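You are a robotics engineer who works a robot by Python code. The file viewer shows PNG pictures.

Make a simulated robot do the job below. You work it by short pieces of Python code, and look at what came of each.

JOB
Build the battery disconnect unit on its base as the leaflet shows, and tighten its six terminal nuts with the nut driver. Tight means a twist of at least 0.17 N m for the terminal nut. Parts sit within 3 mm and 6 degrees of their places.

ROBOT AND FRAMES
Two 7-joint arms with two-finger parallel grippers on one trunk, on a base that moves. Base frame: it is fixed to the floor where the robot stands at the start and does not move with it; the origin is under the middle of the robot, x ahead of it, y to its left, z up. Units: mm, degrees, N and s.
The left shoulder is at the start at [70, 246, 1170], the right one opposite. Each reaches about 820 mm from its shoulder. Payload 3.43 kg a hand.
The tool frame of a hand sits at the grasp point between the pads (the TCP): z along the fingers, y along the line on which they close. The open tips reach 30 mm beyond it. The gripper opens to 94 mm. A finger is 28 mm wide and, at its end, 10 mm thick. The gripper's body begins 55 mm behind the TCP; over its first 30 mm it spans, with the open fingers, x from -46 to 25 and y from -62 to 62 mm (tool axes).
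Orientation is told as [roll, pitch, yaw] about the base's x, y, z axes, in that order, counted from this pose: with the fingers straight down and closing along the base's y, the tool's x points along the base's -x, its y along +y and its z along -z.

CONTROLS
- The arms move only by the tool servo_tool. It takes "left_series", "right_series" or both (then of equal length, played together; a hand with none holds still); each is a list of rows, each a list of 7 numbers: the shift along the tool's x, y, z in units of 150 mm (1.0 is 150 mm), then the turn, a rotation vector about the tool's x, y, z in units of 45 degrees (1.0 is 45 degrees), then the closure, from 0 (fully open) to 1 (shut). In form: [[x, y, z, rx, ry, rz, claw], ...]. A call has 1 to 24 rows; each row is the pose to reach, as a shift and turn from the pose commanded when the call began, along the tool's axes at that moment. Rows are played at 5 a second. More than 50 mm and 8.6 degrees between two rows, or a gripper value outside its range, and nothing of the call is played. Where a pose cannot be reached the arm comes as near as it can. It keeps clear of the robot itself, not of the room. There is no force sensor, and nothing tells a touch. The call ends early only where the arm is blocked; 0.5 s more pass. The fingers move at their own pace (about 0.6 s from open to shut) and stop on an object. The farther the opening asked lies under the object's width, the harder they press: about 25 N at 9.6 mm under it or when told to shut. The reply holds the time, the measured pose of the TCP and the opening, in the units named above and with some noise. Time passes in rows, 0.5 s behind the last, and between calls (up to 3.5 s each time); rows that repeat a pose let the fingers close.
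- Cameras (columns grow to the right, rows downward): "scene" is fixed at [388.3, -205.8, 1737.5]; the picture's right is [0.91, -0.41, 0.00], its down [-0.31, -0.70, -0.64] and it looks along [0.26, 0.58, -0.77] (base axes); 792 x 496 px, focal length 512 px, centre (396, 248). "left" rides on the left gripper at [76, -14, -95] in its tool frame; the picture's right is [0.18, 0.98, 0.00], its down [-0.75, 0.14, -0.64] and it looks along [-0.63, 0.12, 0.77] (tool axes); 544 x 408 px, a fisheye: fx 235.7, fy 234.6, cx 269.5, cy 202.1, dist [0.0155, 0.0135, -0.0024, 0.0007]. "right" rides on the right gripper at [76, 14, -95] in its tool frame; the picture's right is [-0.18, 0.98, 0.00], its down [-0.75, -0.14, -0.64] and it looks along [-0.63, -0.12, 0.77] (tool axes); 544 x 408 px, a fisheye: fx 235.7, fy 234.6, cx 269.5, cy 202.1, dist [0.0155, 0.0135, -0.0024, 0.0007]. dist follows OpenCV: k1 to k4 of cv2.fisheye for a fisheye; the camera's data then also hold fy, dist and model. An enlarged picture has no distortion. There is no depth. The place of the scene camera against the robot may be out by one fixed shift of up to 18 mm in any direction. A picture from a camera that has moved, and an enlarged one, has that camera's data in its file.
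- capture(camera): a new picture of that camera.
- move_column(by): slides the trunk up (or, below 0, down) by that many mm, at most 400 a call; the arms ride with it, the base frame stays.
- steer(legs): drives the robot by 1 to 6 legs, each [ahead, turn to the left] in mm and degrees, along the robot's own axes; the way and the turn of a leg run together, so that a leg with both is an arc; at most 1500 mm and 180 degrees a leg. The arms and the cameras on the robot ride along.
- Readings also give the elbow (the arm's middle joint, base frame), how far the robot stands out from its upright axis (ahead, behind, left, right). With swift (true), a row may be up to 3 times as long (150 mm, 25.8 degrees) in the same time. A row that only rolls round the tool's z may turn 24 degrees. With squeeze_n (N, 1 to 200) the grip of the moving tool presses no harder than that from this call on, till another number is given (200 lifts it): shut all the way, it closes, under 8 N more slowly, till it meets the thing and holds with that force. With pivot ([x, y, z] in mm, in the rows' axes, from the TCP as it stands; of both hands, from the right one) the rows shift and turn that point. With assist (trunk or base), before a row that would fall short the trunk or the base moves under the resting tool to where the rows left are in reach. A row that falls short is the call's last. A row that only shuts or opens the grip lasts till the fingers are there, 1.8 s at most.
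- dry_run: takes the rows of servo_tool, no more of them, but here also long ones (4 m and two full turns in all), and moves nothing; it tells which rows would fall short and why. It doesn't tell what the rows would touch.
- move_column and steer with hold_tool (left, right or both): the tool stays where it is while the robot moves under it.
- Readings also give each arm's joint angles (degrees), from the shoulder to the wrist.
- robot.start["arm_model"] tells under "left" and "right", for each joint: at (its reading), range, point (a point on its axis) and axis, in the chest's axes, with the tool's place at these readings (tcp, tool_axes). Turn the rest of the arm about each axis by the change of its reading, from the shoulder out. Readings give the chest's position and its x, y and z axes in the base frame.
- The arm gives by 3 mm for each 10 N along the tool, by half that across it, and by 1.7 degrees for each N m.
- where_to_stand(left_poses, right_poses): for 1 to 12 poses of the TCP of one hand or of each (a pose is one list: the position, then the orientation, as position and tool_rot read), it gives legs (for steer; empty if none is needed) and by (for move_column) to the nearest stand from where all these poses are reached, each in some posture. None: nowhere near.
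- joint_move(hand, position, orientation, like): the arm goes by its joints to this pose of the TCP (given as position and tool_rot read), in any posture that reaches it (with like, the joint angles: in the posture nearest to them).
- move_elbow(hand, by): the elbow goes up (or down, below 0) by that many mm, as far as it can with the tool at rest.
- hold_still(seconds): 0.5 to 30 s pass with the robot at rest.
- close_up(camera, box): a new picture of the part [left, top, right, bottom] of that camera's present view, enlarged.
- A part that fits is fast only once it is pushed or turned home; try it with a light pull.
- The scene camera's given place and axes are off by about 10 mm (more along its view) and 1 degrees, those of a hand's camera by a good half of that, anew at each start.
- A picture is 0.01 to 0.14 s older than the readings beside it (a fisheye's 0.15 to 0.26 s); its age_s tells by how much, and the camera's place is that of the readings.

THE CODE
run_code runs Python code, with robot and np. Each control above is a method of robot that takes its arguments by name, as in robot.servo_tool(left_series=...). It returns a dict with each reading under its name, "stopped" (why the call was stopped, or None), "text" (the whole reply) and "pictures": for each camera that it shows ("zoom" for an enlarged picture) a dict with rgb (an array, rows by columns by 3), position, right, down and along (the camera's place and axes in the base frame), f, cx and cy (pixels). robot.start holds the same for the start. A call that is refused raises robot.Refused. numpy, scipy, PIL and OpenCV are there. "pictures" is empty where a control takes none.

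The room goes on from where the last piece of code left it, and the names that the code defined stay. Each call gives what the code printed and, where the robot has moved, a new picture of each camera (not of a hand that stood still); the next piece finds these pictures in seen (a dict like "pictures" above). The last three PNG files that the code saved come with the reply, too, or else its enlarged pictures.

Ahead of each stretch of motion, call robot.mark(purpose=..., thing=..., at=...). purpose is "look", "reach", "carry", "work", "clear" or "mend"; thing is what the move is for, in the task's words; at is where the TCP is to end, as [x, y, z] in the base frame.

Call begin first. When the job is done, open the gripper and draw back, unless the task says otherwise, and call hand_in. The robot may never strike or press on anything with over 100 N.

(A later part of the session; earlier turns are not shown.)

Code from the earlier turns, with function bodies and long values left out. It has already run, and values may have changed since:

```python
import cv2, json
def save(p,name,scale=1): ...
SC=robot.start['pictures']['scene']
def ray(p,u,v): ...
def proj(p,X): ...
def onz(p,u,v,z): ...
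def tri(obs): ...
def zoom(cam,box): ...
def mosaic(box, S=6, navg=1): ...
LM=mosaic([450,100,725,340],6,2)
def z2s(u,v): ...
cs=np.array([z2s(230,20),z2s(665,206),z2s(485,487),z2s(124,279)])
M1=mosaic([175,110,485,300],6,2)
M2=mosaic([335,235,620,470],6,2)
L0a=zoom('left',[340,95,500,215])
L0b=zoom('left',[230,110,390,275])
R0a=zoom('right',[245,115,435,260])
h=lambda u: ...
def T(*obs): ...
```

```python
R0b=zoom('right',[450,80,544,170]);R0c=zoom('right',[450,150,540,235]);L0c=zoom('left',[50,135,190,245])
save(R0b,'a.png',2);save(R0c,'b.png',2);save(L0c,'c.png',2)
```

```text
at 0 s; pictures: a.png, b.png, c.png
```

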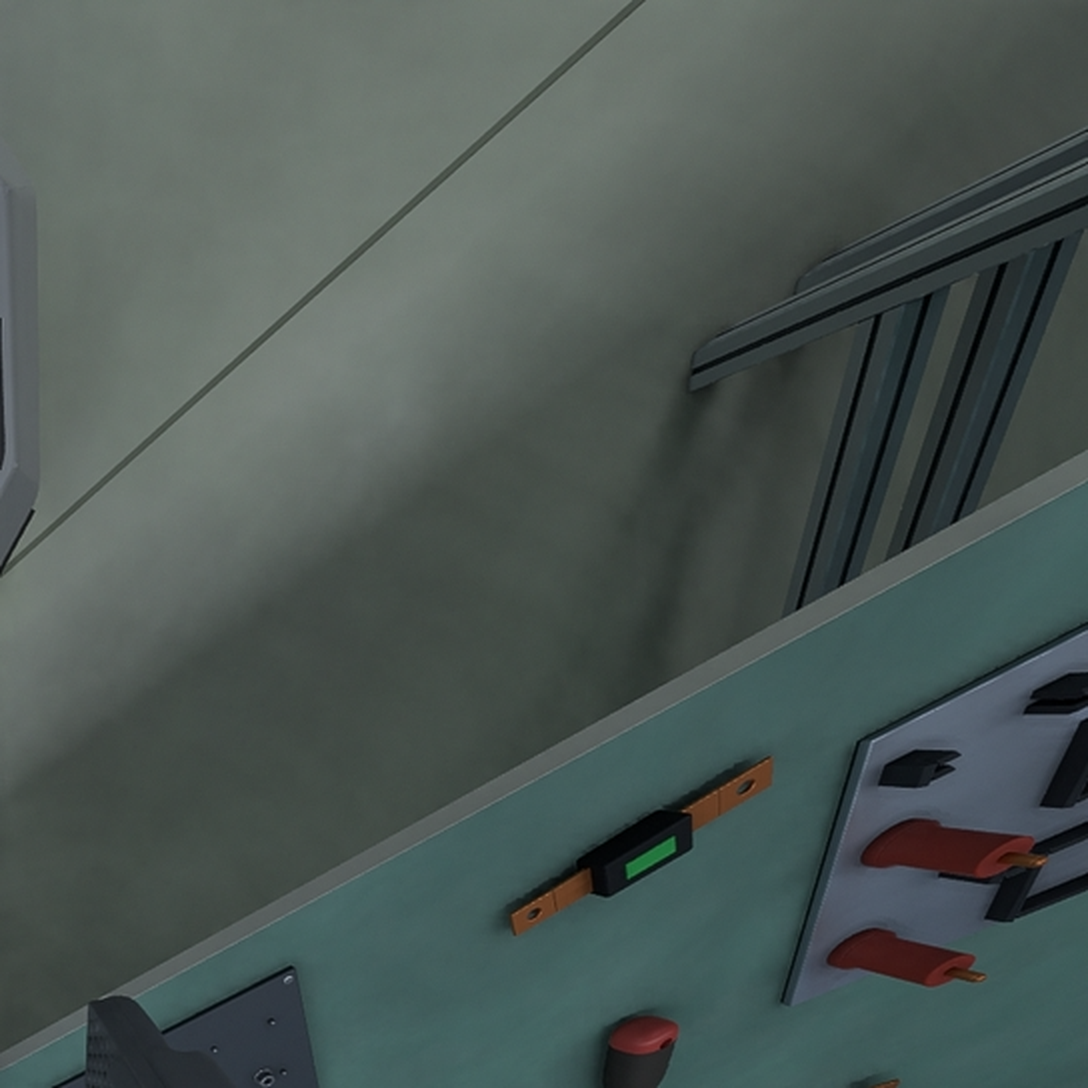

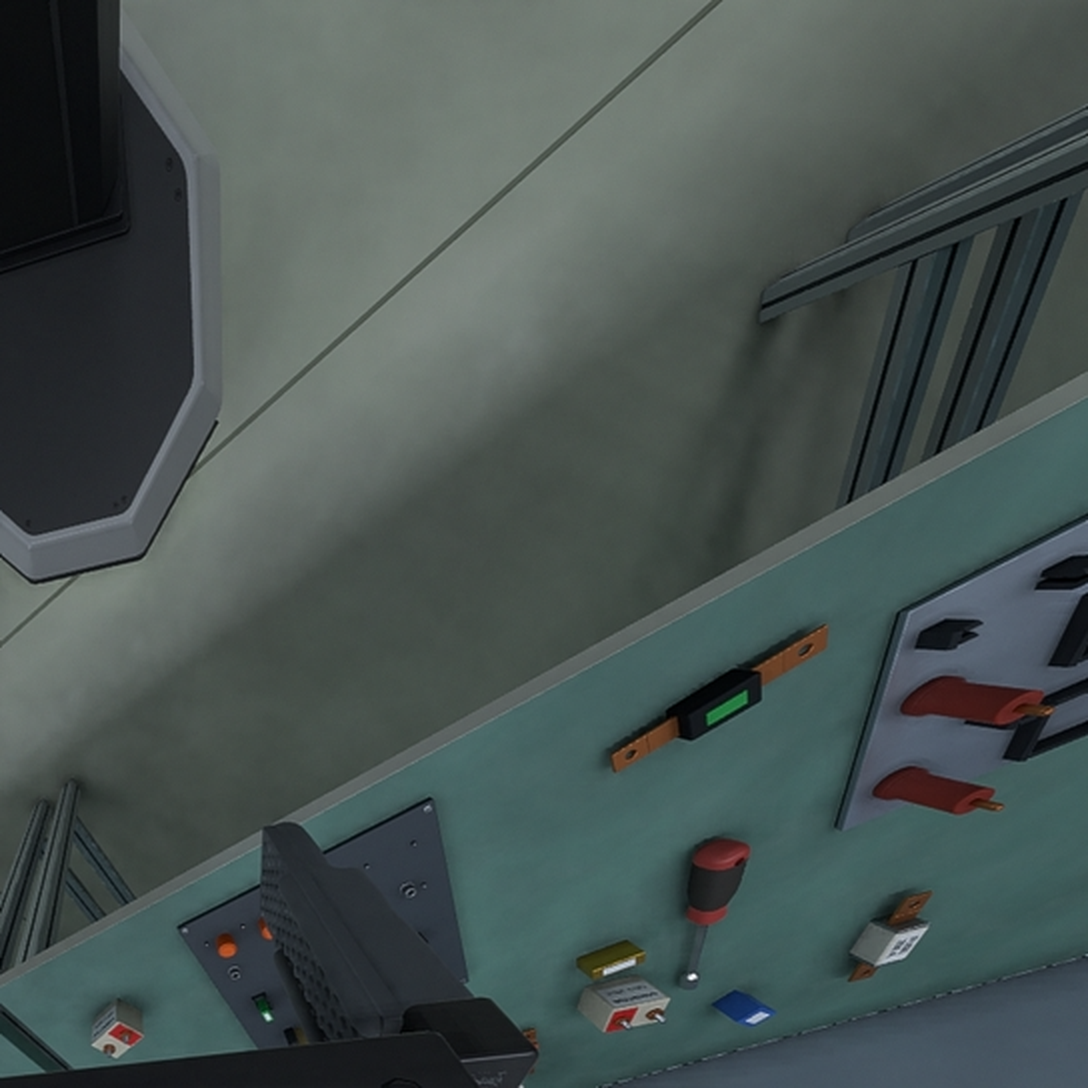

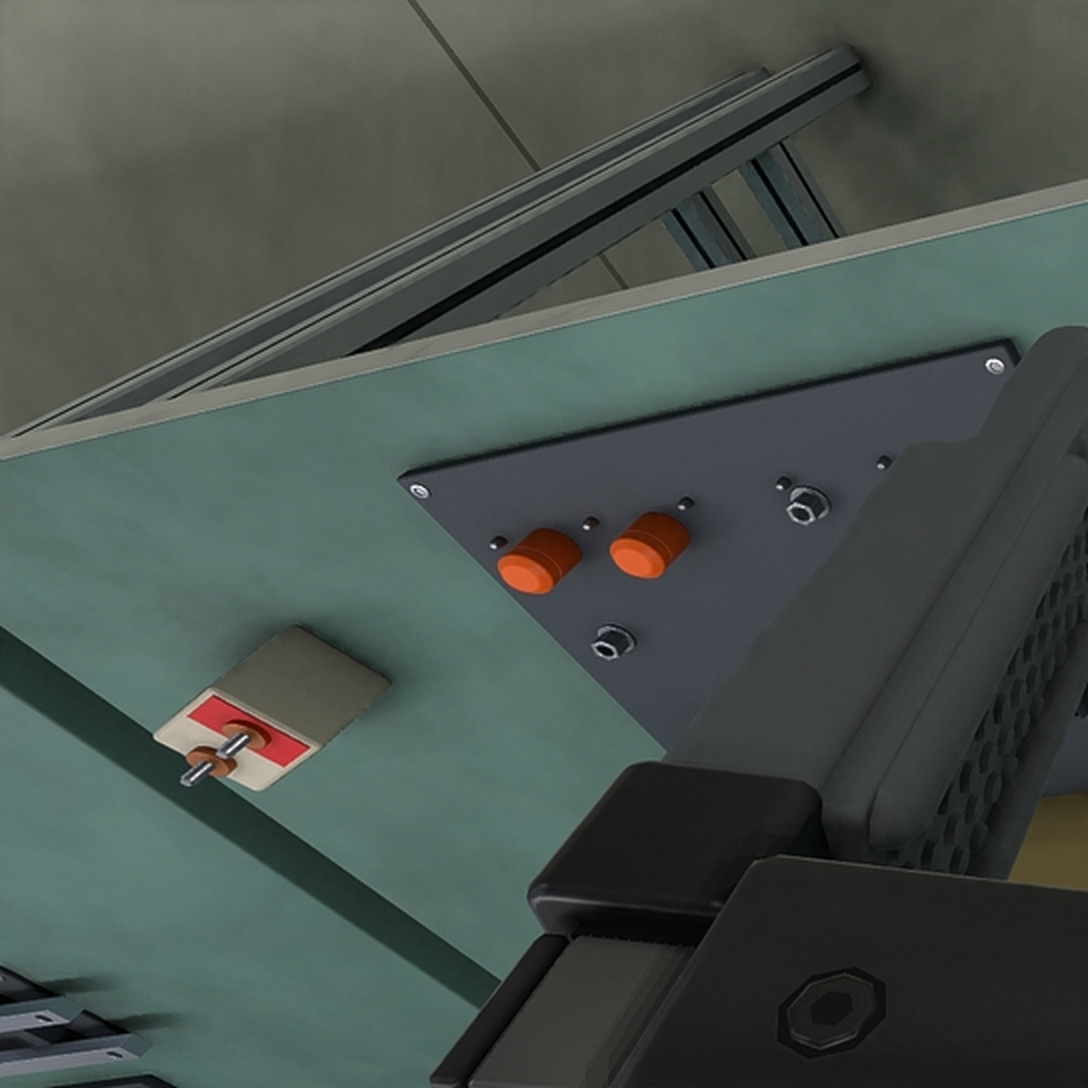

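```python
from scipy.optimize import least_squares
from scipy.spatial.transform import Rotation as Ro
for z in (M1,M2,SC,LM): z['cam']='scene'
for z in (L0a,L0b,L0c): z['cam']='left'
for z in (R0a,R0b,R0c): z['cam']='right'
CAL={'scene':np.zeros(6),'left':np.zeros(6),'right':np.zeros(6)}
def cor(p,c=None):
    if p.get('cord'): return p
    c=CAL[p['cam']] if c is None else c
    A=np.stack([p['right'],p['down'],p['along']],1)
    U,_,Vt=np.linalg.svd(A);A=U@Vt
    q=dict(p);q['position']=p['position']+A@c[:3]
    B=A@Ro.from_rotvec(np.radians(c[3:6])).as_matrix()
    q['right'],q['down'],q['along']=B.T;q['cord']=True
    return q
H2=lambda p,u,v:(p,h(u),h(v))
OBS={
'sh1':[(M1,602,873),H2(L0b,552,185),H2(R0b,745,787)],
'sh2':[(M1,835,997),H2(L0b,206,318),H2(R0b,534,914)],
'bFR':[(M1,533,775),H2(L0b,773,180),H2(R0b,868,742)],
'bFL':[(M1,55,440),H2(L0a,853,347)],
'bBR':[(M1,911,475),H2(R0b,790,1005)],
'sRL':[(M1,401,162),H2(L0a,678,798)],
'pFR':[(M1,615,496),H2(L0b,944,526),H2(R0b,1043,860)],
'pBR':[(M1,775,377),H2(R0b,983,978)],
't1':[(M2,94,584),H2(R0a,882,233),H2(L0c,995,366)],
't2':[(M2,711,1099),H2(R0a,295,528),H2(L0c,419,491)],
't3':[(M2,597,125),H2(R0a,968,648)],
't4':[(M2,1198,528)],
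'cB1':[(M2,1270,1137),H2(R0a,152,795),H2(L0c,223,752)],
'cB2':[(M2,1397,1186),H2(R0a,113,827),H2(L0c,186,780)],
'gf':[(M2,941,634),H2(R0a,495,734)],
'cap2':[(M2,705,908),H2(R0a,399,573),H2(L0c,519,574)],
'cap1':[(M2,579,796),H2(L0c,633,558)],
'n6':[(M2,829,832),H2(R0a,417,634),H2(L0c,604,649)],
'n5':[(M2,409,680),H2(L0c,801,513)],
'n1':[(M2,333,473),H2(R0a,838,434)],
'res':[(M1,1351,573),H2(L0b,345,898),H2(R0c,619,966)],
'fu1':[(M1,1027,203),H2(R0c,913,904)],
'rel':[(M1,1390,175),H2(R0c,759,1016)],
'dh':[(M1,1002,604),H2(L0b,530,696)],
}
ZG=[['sh1','sh2'],['bFR','bFL','bBR','t1','t2','t3','t4'],['pFR','pBR'],['cB1','cB2'],['cap1','cap2'],['n6','n5','n1']]
names=list(OBS)
def res(x):
    c={'scene':x[:6],'left':x[6:12],'right':x[12:18]};P=dict(zip(names,x[18:].reshape(-1,3)));r=[]
    for n in names:
        for p,u,v in OBS[n]:
            r+=list((proj(cor(p,c[p['cam']]),P[n])-[u,v])/p['f']/(0.0006 if p['cam']=='scene' else 0.0015))
    for g in ZG:
        for a in g[1:]: r.append((P[a][2]-P[g[0]][2])/(2 if (a[0]=='t') else 0.3))
    for a,b in (('t2','t1'),('t3','t1'),('t4','t1')): r.append((P[a][2]-P[b][2])/0.2)
    r+=list((P['t1']+P['t4']-P['t2']-P['t3'])[:2]/0.3)
    r.append(np.dot(P['t2']-P['t1'],P['t3']-P['t1'])/270/0.3)
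    r.append(np.dot(P['bFL']-P['bFR'],P['bBR']-P['bFR'])/270/0.5)
    r+=list(x[:3]/12)+list(x[3:6]/0.8)+list(x[6:9]/4)+list(x[9:12]/0.5)+list(x[12:15]/4)+list(x[15:18]/0.5)
    return np.array(r)
x0=np.concatenate([np.zeros(18)]+[onz(OBS[n][0][0],OBS[n][0][1],OBS[n][0][2],840) for n in names])
s=least_squares(res,x0);print(s.cost,s.x[:18].reshape(3,6))
sd=np.sqrt(np.diag(np.linalg.inv(s.jac.T@s.jac)));print(sd[:21])
P0=dict(zip(names,s.x[18:].reshape(-1,3)))
for n in names: print(n,P0[n])
CAL['scene'],CAL['left'],CAL['right']=s.x[:18].reshape(3,6).copy()
d=P0['bFL']-P0['bFR'];print('base',np.linalg.norm(d),np.degrees(np.arctan2(d[1],d[0]))-90,np.linalg.norm(P0['bBR']-P0['bFR']))
d=P0['t1']-P0['t2'];print('tray',np.linalg.norm(d),np.degrees(np.arctan2(d[1],d[0]))-90,np.linalg.norm(P0['t3']-P0['t1']))
print(np.linalg.norm(P0['sh1']-P0['sh2']),np.linalg.norm(P0['cB1']-P0['cB2']),np.linalg.norm(P0['pFR']-P0['pBR']))
```

```text
12.982091640407813 [[ -9.8   -0.85 -11.9    0.09  -0.54   1.39]
 [ -0.95  -2.46  -0.28   0.19  -0.28  -0.01]
 [  2.13   2.34   1.59  -0.16   0.06  -0.4 ]]
[5.39 4.23 7.32 0.18 0.28 0.29 3.74 3.05 3.04 0.3  0.22 0.25 3.4  3.   2.89 0.22 0.22 0.24 3.93 4.84 5.6 ]
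sh1 [413.12 558.21 869.9 ]
sh2 [472.38 467.27 869.87]
bFR [402.45 621.74 864.41]
bFL [269.55 893.01 864.43]
bBR [588.57 713.06 864.45]
sRL [442.54 930.17 924.07]
pFR [466.43 681.87 931.6 ]
pBR [542.88 719.63 931.59]
t1 [493.58 307.86 865.26]
t2 [593.54  70.17 865.23]
t3 [731.17 407.83 865.27]
t4 [831.1  170.16 865.25]
cB1 [712.91 -19.69 915.51]
cB2 [735.57 -45.13 915.52]
gf [722.39 160.35 893.54]
cap2 [613.76 114.51 885.9 ]
cap1 [596.74 162.84 885.89]
n6 [663.62 124.87 873.68]
n5 [570.03 227.13 873.69]
n1 [579.97 307.42 873.7 ]
res [721.38 565.64 882.75]
fu1 [694.33 848.35 870.31]
rel [838.13 776.09 887.93]
dh [590.49 604.77 888.01]
base 302.07790979171347 26.101318696414182 207.31311189473357
tray 257.85646778009425 22.809943592497547 257.76893772377446
108.5378733687816 34.06959960552589 85.26947296386622
at 0 s; pictures: none, as the robot has not moved
```

```python
def ortho(ps,c,ang,z,w,hh,s,grid=None):
    # view from above: up = heading ang; s px per mm
    a=np.radians(ang);N=np.array([np.cos(a),np.sin(a),0]);U=np.array([-np.sin(a),np.cos(a),0])
    W=int(w*s);H=int(hh*s)
    uu,vv=np.meshgrid(np.arange(W),np.arange(H))
    X=np.array([c[0],c[1],z])-((uu-W/2)/s)[...,None]*U-((vv-H/2)/s)[...,None]*N
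    out=np.zeros((H,W,3),np.uint8)
    for p in ps:
        q=proj(cor(p),X).astype(np.float32)
        m=(q[...,0]>0)&(q[...,0]<p['rgb'].shape[1]-1)&(q[...,1]>0)&(q[...,1]<p['rgb'].shape[0]-1)
        im=cv2.remap(p['rgb'],q[...,0],q[...,1],cv2.INTER_CUBIC);out[m]=im[m]
    if grid:
        for gx in np.arange(-(w/2//grid)*grid,w/2,grid):
            x=int(round(W/2+gx*s));cv2.line(out,(x,0),(x,H),(255,255,0),1);cv2.putText(out,'%g'%(-gx),(x+2,12),0,0.45,(255,255,255),1)
        for gy in np.arange(-(hh/2//grid)*grid,hh/2,grid):
            y=int(round(H/2+gy*s));cv2.line(out,(0,y),(W,y),(255,255,0),1);cv2.putText(out,'%g'%(-gy),(2,y-2),0,0.45,(255,255,255),1)
    return out
a=np.radians(24);N=np.array([np.cos(a),np.sin(a)]);U=np.array([-np.sin(a),np.cos(a)])
c=800*N+200*U
save(ortho([SC,M1,M2],c,24,859,1500,1000,1.2,100),'a.png')
for n in names: print(n,round(P0[n][:2]@N),round(P0[n][:2]@U))
for uv in [(0,607),(520,1062)]: print(onz(cor(M1),*uv,859))
for uv in [(0,700),(810,1408)]: print(onz(cor(M2),*uv,859))
Ls=[onz(cor(SC),*cs[i],859) for i in (2,3)];print(Ls)
```

```text
sh1 604 342
sh2 622 235
bFR 621 404
bFL 609 706
bBR 828 412
sRL 783 670
pFR 703 433
pBR 789 437
t1 576 80
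t2 571 -177
t3 834 75
t4 828 -183
cB1 643 -308
cB2 654 -340
gf 725 -147
cap2 607 -145
cap1 611 -94
n6 657 -156
n5 613 -24
n1 655 45
res 889 223
fu1 979 493
rel 1081 368
dh 785 312
[231.07 809.03 859.  ]
[362.56 496.36 859.  ]
[450.88 284.42 859.  ]
[577.43 -15.84 859.  ]
[array([991.53,  66.39, 859.  ]), array([808.83, 451.34, 859.  ])]
at 0 s; pictures: a.png
```

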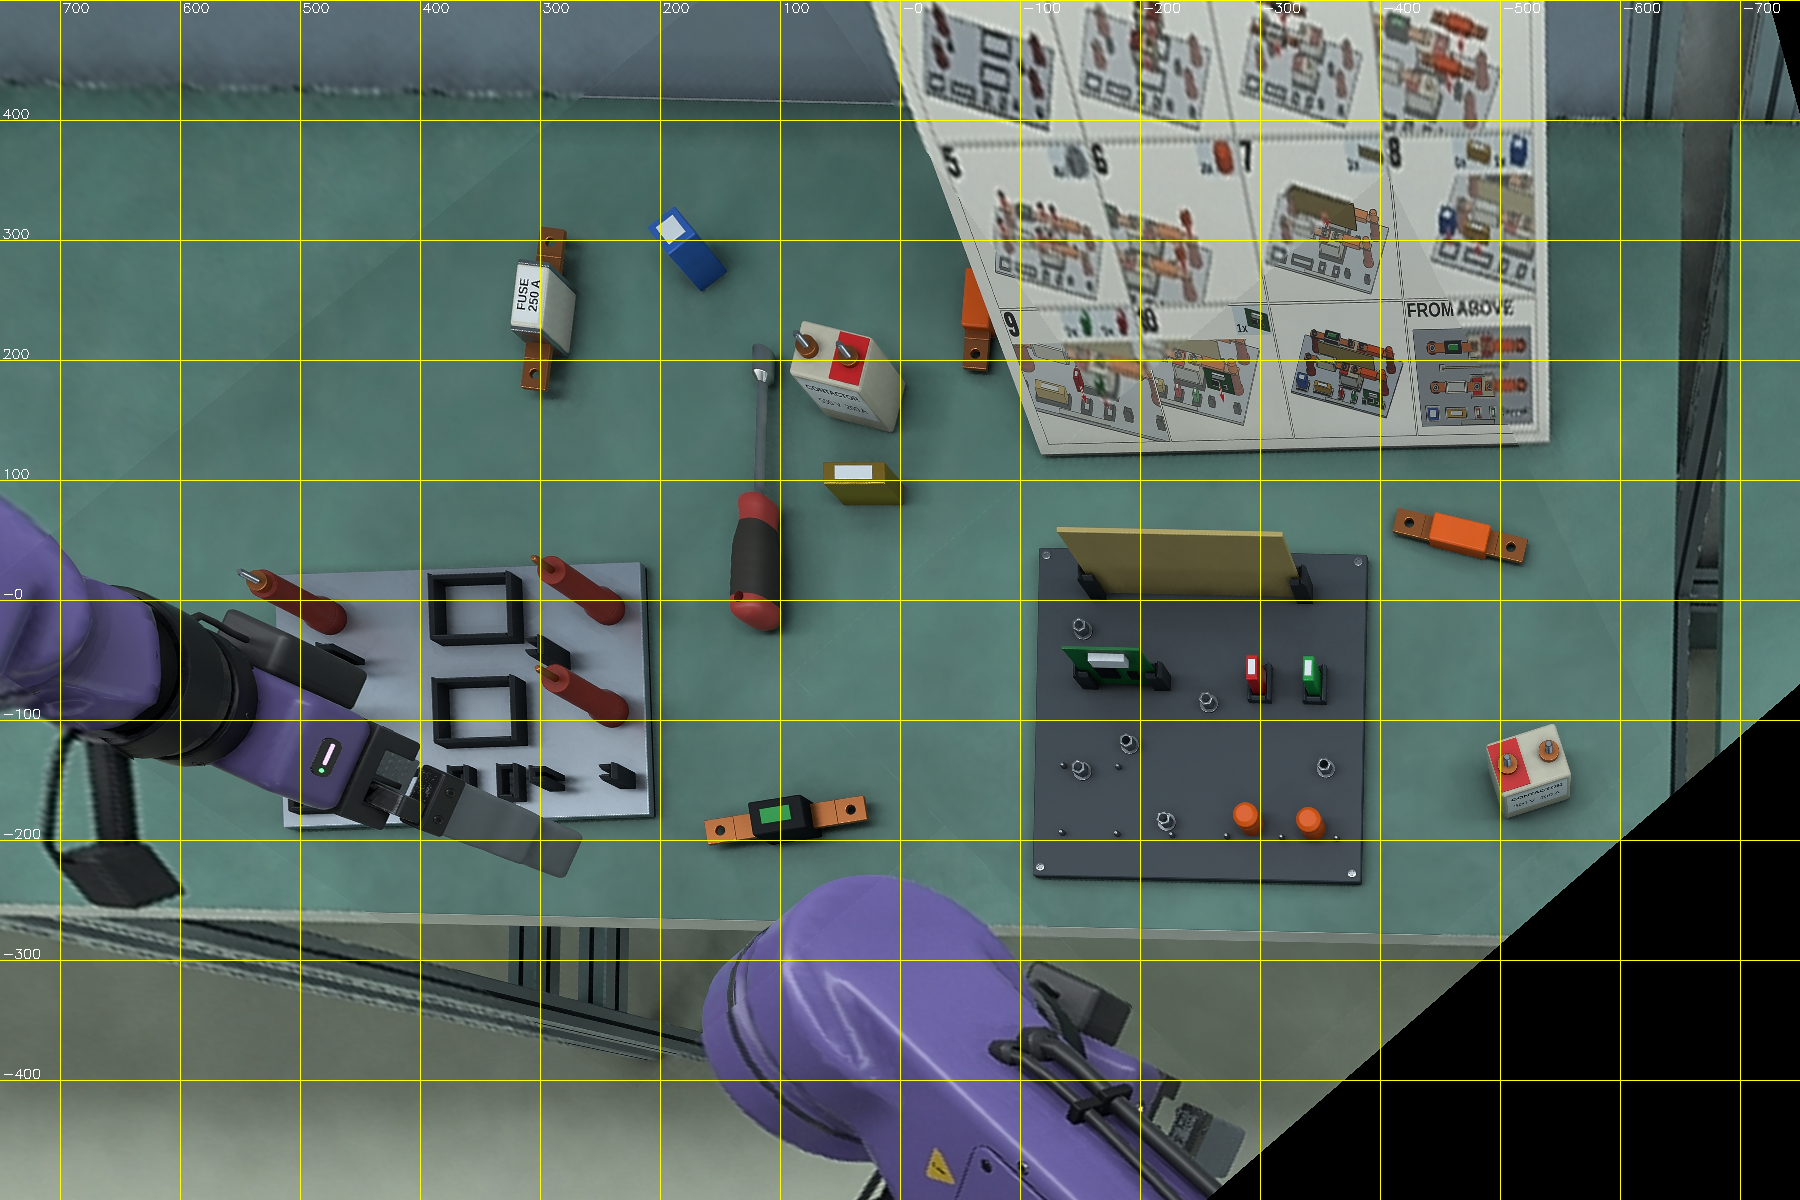

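```python
Za=zoom('left',[110,0,330,90]);Zb=zoom('right',[130,0,400,110]);Zc=zoom('scene',[0,150,330,496])
Za['cam']='left';Zb['cam']='right';Zc['cam']='scene'
save(Za,'a.png',2);save(Zb,'b.png',2);save(Zc,'c.png',1.5)
a=np.radians(22.8);N=np.array([np.cos(a),np.sin(a),0]);U=np.array([-np.sin(a),np.cos(a),0])
nu=lambda X:np.array([X[:2]@N[:2],X[:2]@U[:2],X[2]])
print('leg L',nu(onz(cor(L0a),h(412),h(97),0)),nu(onz(cor(R0b),h(690),h(390),0)))
print('leg R',nu(onz(cor(L0c),h(865),h(70),0)),nu(onz(cor(R0a),h(22),h(160),0)))
```

```text
leg L [ 582.83 1034.58    0.  ] [ 582.28 1029.28    0.  ]
leg R [ 570.11 -371.87    0.  ] [ 543.47 -381.71    0.  ]
at 0 s; pictures: a.png, b.png, c.png
```

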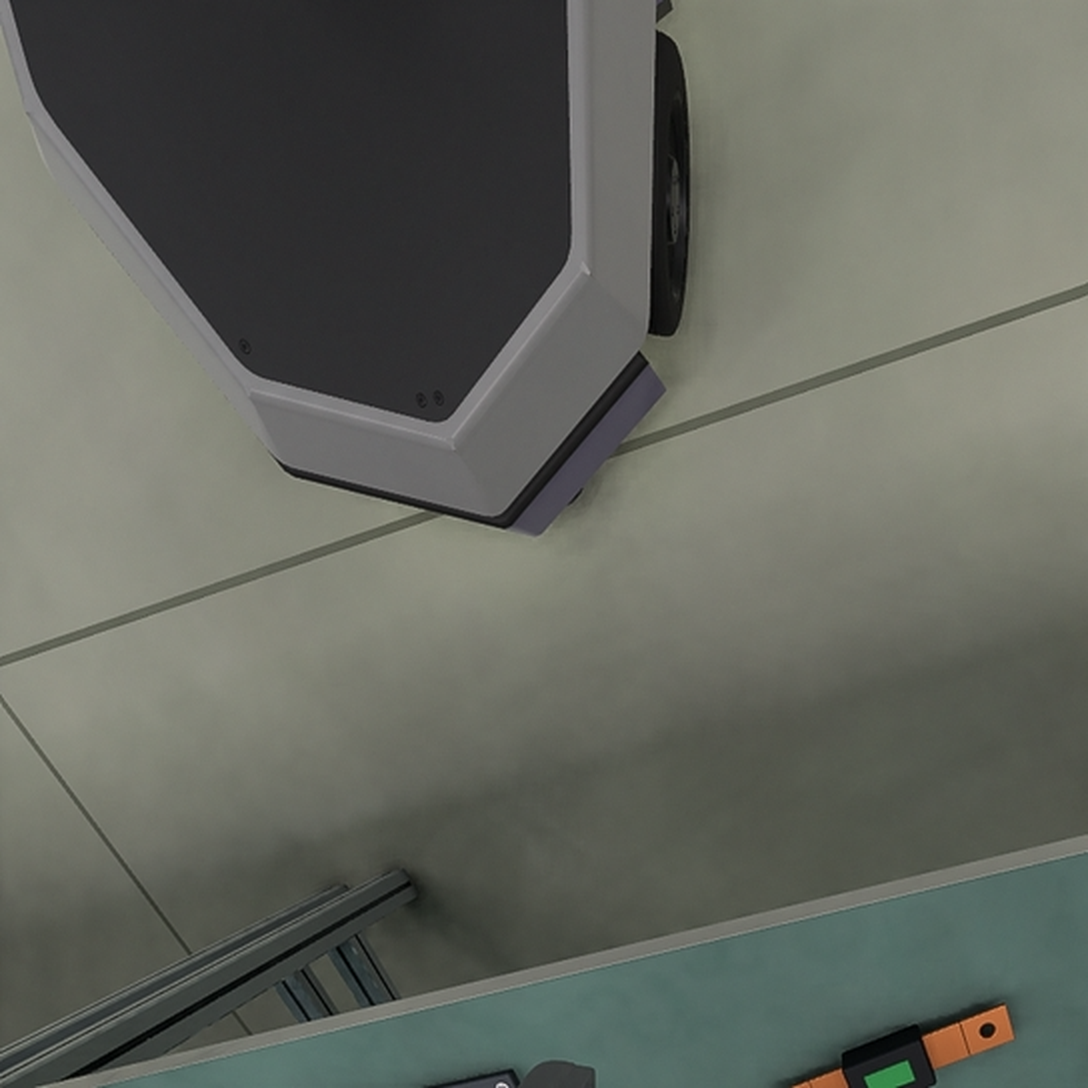

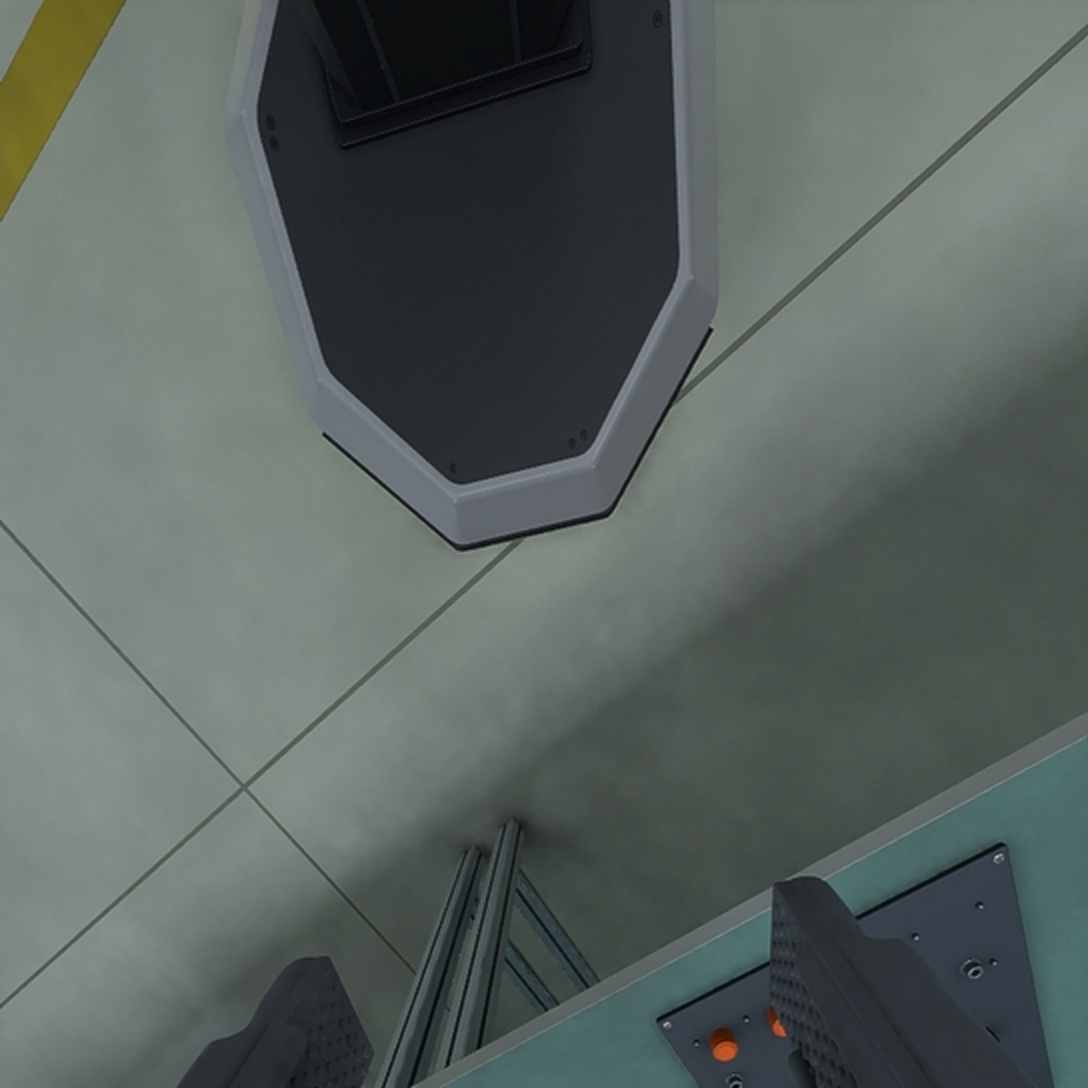

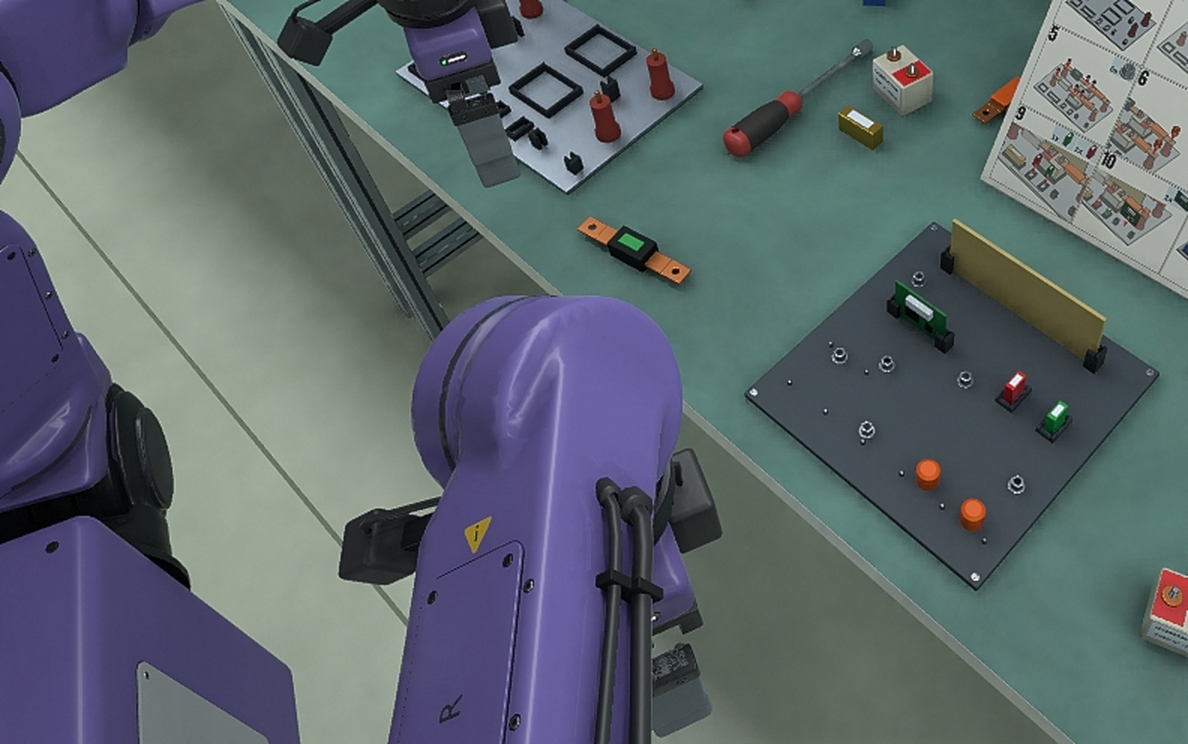

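```python
X=T((cor(Za),h(421),h(400)),(cor(Zb),h(572),h(443)));X=T((cor(Za),h(244),h(346)),(cor(Zb),h(453),h(468)))
print(onz(cor(Zb),h(345),h(148),X[2]),onz(cor(Zb),h(592),h(68),X[2]))
print(onz(cor(Zb),h(460),h(548),X[2]-60))
AM=robot.start['arm_model']
def rod(ax,a): return Ro.from_rotvec(np.asarray(ax)/np.linalg.norm(ax)*a).as_matrix()
def _rod(ax,a):
    x,y,z=ax;c=np.cos(a);s=np.sin(a);C=1-c
    return np.array([[c+x*x*C,x*y*C-z*s,x*z*C+y*s],[y*x*C+z*s,c+y*y*C,y*z*C-x*s],[z*x*C-y*s,z*y*C+x*s,c+z*z*C]])
MD={}
for hd in AM:
    m=AM[hd];ax=np.array(m['axis']);ax/=np.linalg.norm(ax,axis=1,keepdims=True)
    A=np.array(m['tool_axes']).T;Uu,_,Vt=np.linalg.svd(A)
    MD[hd]=dict(ax=ax,pt=np.array(m['point']),q0=np.array(m['at']),rg=np.array(m['range']),tcp=np.array(m['tcp']),R=Uu@Vt)
def fk(hd,q,full=False):
    m=MD[hd];R=np.eye(3);t=np.zeros(3);axs=[];pts=[]
    for i in range(7):
        axs.append(R@m['ax'][i]);pts.append(R@m['pt'][i]+t)
        Ri=_rod(m['ax'][i],np.radians(q[i]-m['q0'][i]))
        t=t+R@(m['pt'][i]-Ri@m['pt'][i]);R=R@Ri
    p=R@m['tcp']+t;Rt=R@m['R']
    return (p,Rt,np.array(axs),np.array(pts)) if full else (p,Rt)
def ik(hd,p,R,q,it=60):
    m=MD[hd];q=np.array(q,float)
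    for k in range(it):
        pp,RR,axs,pts=fk(hd,q,True)
        e=np.concatenate([(p-pp)/300,Ro.from_matrix(R@RR.T).as_rotvec()])
        if np.linalg.norm(e)<1e-4: break
        J=np.vstack([np.cross(axs,pp-pts).T/300,axs.T])
        w=np.ones(7)
        for rep in range(3):
            Jw=J*w;dq=np.degrees(w*(Jw.T@np.linalg.solve(Jw@Jw.T+1e-4*np.eye(6),e)))
            dq*=min(1,20/max(np.abs(dq).max(),1e-9))
            bad=((q+dq>m['rg'][:,1])&(q>m['rg'][:,1]-0.5))|((q+dq<m['rg'][:,0])&(q<m['rg'][:,0]+0.5))
            if not (bad&(w>0)).any(): break
            w[bad]=0
        q=np.clip(q+dq,m['rg'][:,0],m['rg'][:,1])
    return q,np.linalg.norm(e)*300
R0=np.diag([-1.,1,-1])
def Rrpy(rpy): return Ro.from_euler('xyz',rpy,degrees=True).as_matrix()@R0
def rpyR(R): return Ro.from_matrix(R@R0.T).as_euler('xyz',degrees=True)
for hd in MD:
    q=MD[hd]['q0'].copy();q[3]=2;p,R,ax,pt=fk(hd,q,True);print(hd,np.linalg.norm(pt[5]-pt[1]))
    for e in (10,20,30,40,60,90,120,144):
        q[3]=e;p,R,ax,pt=fk(hd,q,True);print(e,round(np.linalg.norm(pt[5]-pt[1])),end='; ')
print()
print(robot.where_to_stand(right_poses=[[442,930,960,0,0,26],[724,-32,930,0,0,40],[838,776,900,0,0,26]])['text'])
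```

```text
[178.9   63.68 244.24] [0.6 0.6]
[173.75 -81.62 243.42] [0.7 0.7]
[ -60.43 -119.27  243.42] [-59.12 125.22 243.42]
[ 242.83 -102.4   183.42]
left 625.0209906522232
10 627; 20 625; 30 618; 40 607; 60 571; 90 484; 120 366; 144 253; right 624.9759091870445
10 627; 20 625; 30 618; 40 607; 60 571; 90 484; 120 366; 144 253; 
legs: [[0.0, 63.4], [670.8, 0.0], [0.0, -33.4]]
by: 0.0
at 0 s; pictures: scene
```

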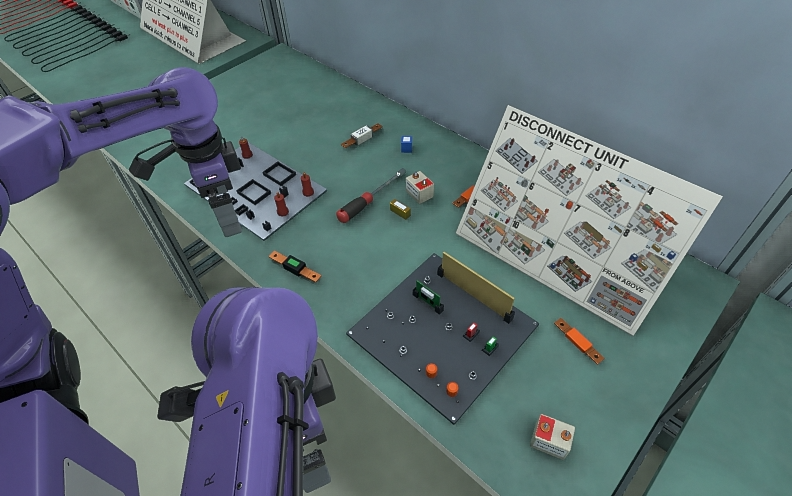

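```python
m1=lambda u,v,z:onz(cor(M1),u,v,z)
m2=lambda u,v,z:onz(cor(M2),u,v,z)
PTS={'cA':m1(1470,420,905),'cB':m2(1325,1205,903),'shunt':m1(712,915,880),'fuse':m1(1120,132,885),'bb1':m1(1700,555,866)+42*N,'bb2':m2(1465,625,871),
'res':P0['res'],'rel':P0['rel'],'drv':m1(1075,575,880),'barr':m2(865,240,925),'pcb':m2(560,322,905),'rf':m2(825,550,893),'gf':P0['gf'],'cap2':P0['cap2'],'n6':P0['n6'],'n1':P0['n1'],'n5':P0['n5'],
'sRL':P0['sRL'],'sFL':P0['sRL']+P0['pFR']-P0['pBR'],'pFR':P0['pFR'],'pBR':P0['pBR'],'sockR':m1(627,385,866),'sockF':m1(473,492,866),'relS':onz(cor(L0a),h(742),h(440),868),'pcbS':(m1(453,635,866)+m1(552,705,866))/2,'rfS':onz(cor(L0a),h(413),h(522),868)}
for k,v in PTS.items(): print(k,v,nu(v))
def stand(n,u,hd):
    c=n*N+u*U;a=np.radians(22.8+hd);F=np.array([np.cos(a),np.sin(a),0]);Lf=np.array([-np.sin(a),np.cos(a),0])
    print('stand',n,u,hd,c)
    for s,nm in ((-1,'R'),(1,'L')):
        sh=c+70*F+s*246*Lf
        print(nm,' '.join('%s:%d@%d'%(k,np.linalg.norm((v-sh)[:2]),np.degrees(np.arctan2((v-sh)@Lf,(v-sh)@F))) for k,v in PTS.items()))
stand(350,410,25);stand(400,420,20);stand(400,440,12);stand(380,400,30)
```

```text
cA [791.46 602.17 905.  ] [962.97 248.42 905.  ]
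cB [720.33 -38.65 903.  ] [ 649.07 -314.77  903.  ]
shunt [442.95 513.09 880.  ] [607.17 301.35 880.  ]
fuse [744.15 860.05 885.  ] [1019.29  504.48  885.  ]
bb1 [896.95 544.75 866.  ] [1037.96  154.61  866.  ]
bb2 [883.95 101.25 871.  ] [ 854.12 -249.2   871.  ]
res [721.38 565.64 882.75] [884.21 241.89 882.75]
rel [838.13 776.09 887.93] [1073.39  390.66  887.93]
drv [624.25 614.77 880.  ] [813.71 324.83 880.  ]
barr [764.51 284.13 925.  ] [814.88 -34.33 925.  ]
pcb [665.25 310.56 905.  ] [733.62  28.5  905.  ]
rf [705.24 202.41 893.  ] [728.57 -86.7  893.  ]
gf [722.39 160.35 893.54] [ 728.08 -132.12  893.54]
cap2 [613.76 114.51 885.9 ] [ 610.18 -132.28  885.9 ]
n6 [663.62 124.87 873.68] [ 660.16 -142.05  873.68]
n1 [579.97 307.42 873.7 ] [653.79  58.65 873.7 ]
n5 [570.03 227.13 873.69] [613.51 -11.52 873.69]
sRL [442.54 930.17 924.07] [768.41 686.   924.07]
sFL [366.08 892.41 924.08] [683.3  680.82 924.08]
pFR [466.43 681.87 931.6 ] [694.22 447.84 931.6 ]
pBR [542.88 719.63 931.59] [779.33 453.02 931.59]
sockR [497.86 817.21 866.  ] [775.64 560.43 866.  ]
sockF [421.53 781.96 866.  ] [691.61 557.51 866.  ]
relS [306.44 878.05 868.  ] [622.75 690.69 868.  ]
pcbS [406.24 678.59 866.  ] [637.46 468.15 866.  ]
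rfS [361.24 767.89 868.  ] [630.59 567.9  868.  ]
stand 350 410 25 [163.77 513.59   0.  ]
R cA:446@-20 cB:547@-101 shunt:123@18 fuse:578@4 bb1:524@-31 bb2:574@-79 res:367@-21 rel:582@-7 drv:315@-4 barr:389@-65 pcb:286@-66 rf:369@-80 gf:407@-83 cap2:361@-100 n6:386@-93 n1:208@-74 n5:247@-92 sRL:532@36 sFL:492@45 pFR:291@27 pBR:352@17 sockR:429@28 sockF:382@37 relS:485@52 pcbS:278@39 rfS:369@47
L cA:773@-57 cB:1034@-95 shunt:468@-75 fuse:727@-37 bb1:888@-59 bb2:1062@-84 res:712@-61 rel:810@-44 drv:606@-58 barr:860@-79 pcb:762@-81 rf:858@-85 gf:898@-87 cap2:849@-94 n6:877@-91 n1:695@-85 n5:739@-90 sRL:459@-22 sFL:374@-22 pFR:440@-54 pBR:514@-49 sockR:477@-37 sockF:396@-40 relS:314@-19 pcbS:381@-55 rfS:334@-41
stand 400 420 20 [205.99 542.19   0.  ]
R cA:414@-15 cB:536@-99 shunt:105@37 fuse:552@11 bb1:491@-26 bb2:553@-76 res:335@-15 rel:552@-1 drv:286@3 barr:362@-63 pcb:260@-65 rf:348@-79 gf:388@-82 cap2:350@-100 n6:371@-92 n1:185@-76 n5:233@-94 sRL:521@45 sFL:486@54 pFR:275@38 pBR:332@26 sockR:414@37 sockF:372@47 relS:483@61 pcbS:269@51 rfS:364@57
L cA:721@-56 cB:1025@-94 shunt:436@-78 fuse:660@-34 bb1:837@-58 bb2:1038@-82 res:663@-60 rel:747@-42 drv:556@-59 barr:831@-78 pcb:736@-81 rf:837@-85 gf:878@-86 cap2:839@-94 n6:863@-91 n1:673@-86 n5:724@-91 sRL:386@-18 sFL:301@-18 pFR:386@-56 pBR:455@-49 sockR:410@-36 sockF:331@-40 relS:241@-16 pcbS:329@-58 rfS:271@-43
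stand 400 440 12 [198.24 560.63   0.  ]
R cA:444@-7 cB:544@-88 shunt:123@32 fuse:578@18 bb1:521@-18 bb2:571@-66 res:365@-7 rel:581@5 drv:314@8 barr:385@-52 pcb:283@-52 rf:366@-67 gf:403@-70 cap2:357@-87 n6:382@-80 n1:205@-61 n5:244@-79 sRL:533@50 sFL:494@58 pFR:291@41 pBR:353@30 sockR:430@41 sockF:384@51 relS:487@65 pcbS:280@53 rfS:370@60
L cA:705@-51 cB:1036@-89 shunt:437@-76 fuse:631@-29 bb1:823@-53 bb2:1040@-77 res:650@-56 rel:723@-36 drv:542@-55 barr:830@-73 pcb:737@-76 rf:841@-80 gf:883@-81 cap2:849@-88 n6:871@-85 n1:679@-81 n5:733@-86 sRL:351@-13 sFL:266@-15 pFR:371@-53 pBR:435@-45 sockR:382@-32 sockF:306@-38 relS:205@-13 pcbS:316@-57 rfS:248@-42
stand 380 400 30 [195.3 516.    0. ]
R cA:400@-26 cB:543@-110 shunt:90@31 fuse:536@1 bb1:479@-38 bb2:553@-88 res:321@-26 rel:536@-11 drv:270@-7 barr:358@-75 pcb:257@-78 rf:349@-91 gf:390@-95 cap2:357@-112 n6:376@-105 n1:186@-91 n5:238@-107 sRL:507@36 sFL:474@45 pFR:260@29 pBR:316@16 sockR:399@27 sockF:359@39 relS:472@52 pcbS:257@43 rfS:352@49
L cA:759@-61 cB:1018@-101 shunt:451@-80 fuse:716@-41 bb1:873@-64 bb2:1045@-89 res:697@-65 rel:798@-48 drv:592@-63 barr:844@-83 pcb:746@-86 rf:841@-90 gf:881@-92 cap2:833@-99 n6:861@-96 n1:678@-90 n5:722@-95 sRL:452@-25 sFL:367@-24 pFR:426@-57 pBR:501@-52 sockR:466@-40 sockF:384@-43 relS:308@-22 pcbS:366@-59 rfS:323@-44
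at 0 s; pictures: none, as the robot has not moved
```

```python
def zc(cam,box):
    z=zoom(cam,box);z['cam']=cam;return z
LFa=zc('left',[150,130,240,220]);LFb=zc('left',[315,155,405,245]);RFa=zc('right',[135,145,225,235]);RFb=zc('right',[315,120,405,210])
def boost(im,g=0.55): return (255*(im/255.)**g).astype(np.uint8)
save(np.hstack([boost(LFa['rgb']),boost(LFb['rgb'])]),'a.png',1.75);save(np.hstack([boost(RFa['rgb']),boost(RFb['rgb'])]),'b.png',1.75)
for z in (LFa,LFb,RFa,RFb): print(z['f'],z['cx'],z['cy'],z['position'],z['along'])
for i in range(3):
    r=robot.capture(camera='left');print(r['text'],r['pictures']['left']['position'])
```

```text
1221.5 697.5 432.3 [ 278.5  452.7 1246. ] [ 0.63  0.12 -0.77]
1190.3 -232.6 284.2 [ 278.5  452.7 1246. ] [ 0.63  0.12 -0.77]
1183.4 770.0 342.8 [ 281.3   41.4 1299.5] [ 0.63 -0.12 -0.77]
1140.0 -222.8 483.6 [ 281.3   41.4 1299.5] [ 0.63 -0.12 -0.77]
taken [ 278.5  452.7 1246. ]
taken [ 278.5  452.7 1246. ]
taken [ 278.5  452.7 1246. ]
at 0 s; pictures: a.png, b.png
```

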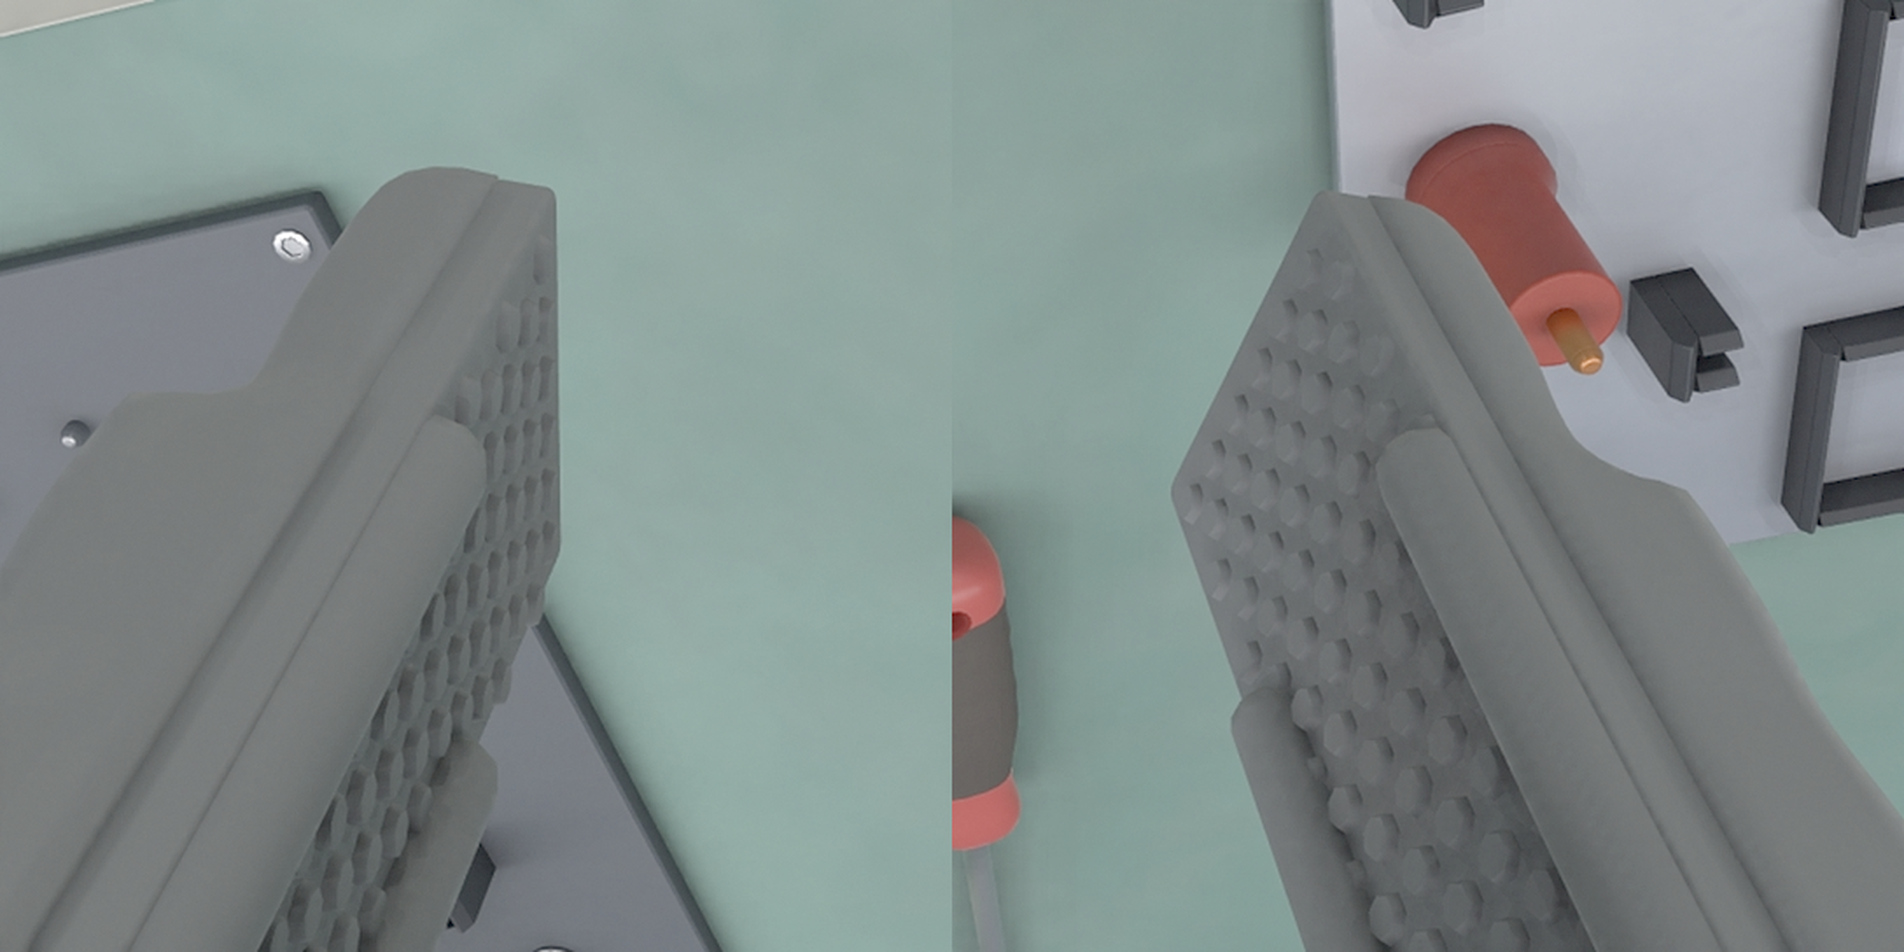

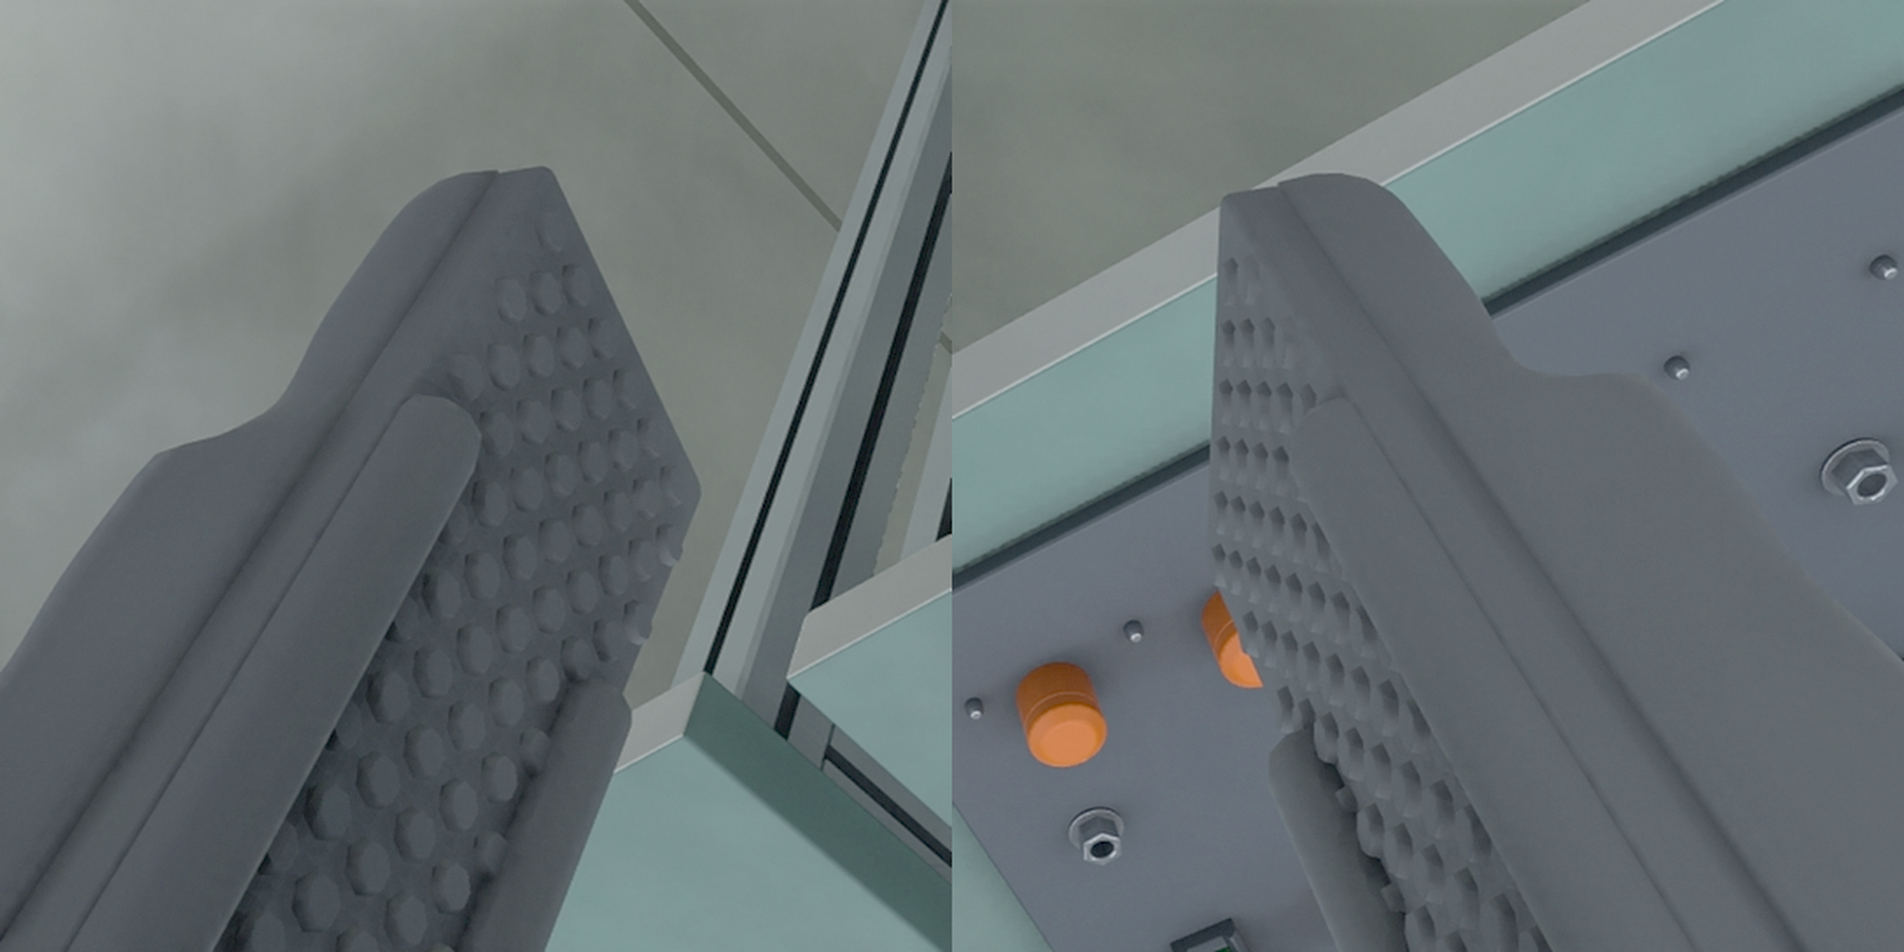

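```python
MOUNT={}
for hd,sg in (('left',-1),('right',1)):
    p=robot.start['pictures'][hd];Rt=Rrpy(robot.start[hd+'_tool_rot'])
    A=Rt.T@np.stack([p['right'],p['down'],p['along']],1);print(hd,np.round(A.T,4).tolist(),Rt.T@(p['position']-np.array(robot.start[hd+'_position'])))
for hd,sg in (('left',-1),('right',1)):
    rt=np.array([-sg*0.1837,0.983,0]);rt/=np.linalg.norm(rt)
    c40,s40=np.cos(np.radians(40)),np.sin(np.radians(40))
    fw=np.array([-rt[1],rt[0],0]);al=fw*s40+np.array([0,0,c40]);dn=np.cross(al,rt)
    MOUNT[hd]=(np.array([76,sg*14.2,-95.]),np.stack([rt,dn,al],1));print(MOUNT[hd][1].T.round(4).tolist())
def intool(p):
    q=dict(p);t,A=MOUNT[p['cam']];q['position']=t;q['right'],q['down'],q['along']=A.T;q['cord']=False;return q
g=lambda u:(u+0.5)/1.75-0.5
FOBS={'left':[(LFa,g(555),g(189),(1,-1)),(LFa,g(561),g(551),(-1,-1)),(LFb,g(1321-952),g(192),(1,1)),(LFb,g(1171-952),g(492),(-1,1))],
'right':[(RFa,g(549),g(167),(1,-1)),(RFa,g(702),g(490),(-1,-1)),(RFb,g(1221-952),g(196),(1,1))]}
for hd in FOBS:
    for p,u,v,s_ in FOBS[hd]: print(hd,s_,onz(cor(intool(p),np.zeros(6)),u,v,30),onz(cor(intool(p)),u,v,30))
```

```text
left [[0.1823, 0.9833, 0.001], [-0.7533, 0.1403, -0.6427], [-0.632, 0.1165, 0.7663]] [ 75.8  -15.93 -95.73]
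right [[-0.1862, 0.9825, 0.0031], [-0.754, -0.141, -0.6416], [-0.63, -0.1217, 0.7671]] [ 76.93  14.33 -94.98]
[[0.1837, 0.983, 0.0], [-0.753, 0.1407, -0.6428], [-0.6318, 0.1181, 0.766]]
[[-0.1837, 0.983, 0.0], [-0.753, -0.1407, -0.6428], [-0.6318, -0.1181, 0.766]]
left (1, -1) [ 10.75 -44.3   30.  ] [ 13.74 -46.    30.  ]
left (-1, -1) [-17.01 -44.24  30.  ] [-13.66 -46.01  30.  ]
left (1, 1) [10.2  53.13 30.  ] [13.12 50.11 30.  ]
left (-1, 1) [-17.55  53.03  30.  ] [-14.17  49.89  30.  ]
right (1, -1) [ 20.   -50.74  30.  ] [ 15.87 -49.7   30.  ]
right (-1, -1) [ -7.48 -50.96  30.  ] [-11.8  -49.79  30.  ]
right (1, 1) [18.75 46.52 30.  ] [15.39 47.99 30.  ]
at 0 s; pictures: none, as the robot has not moved
```

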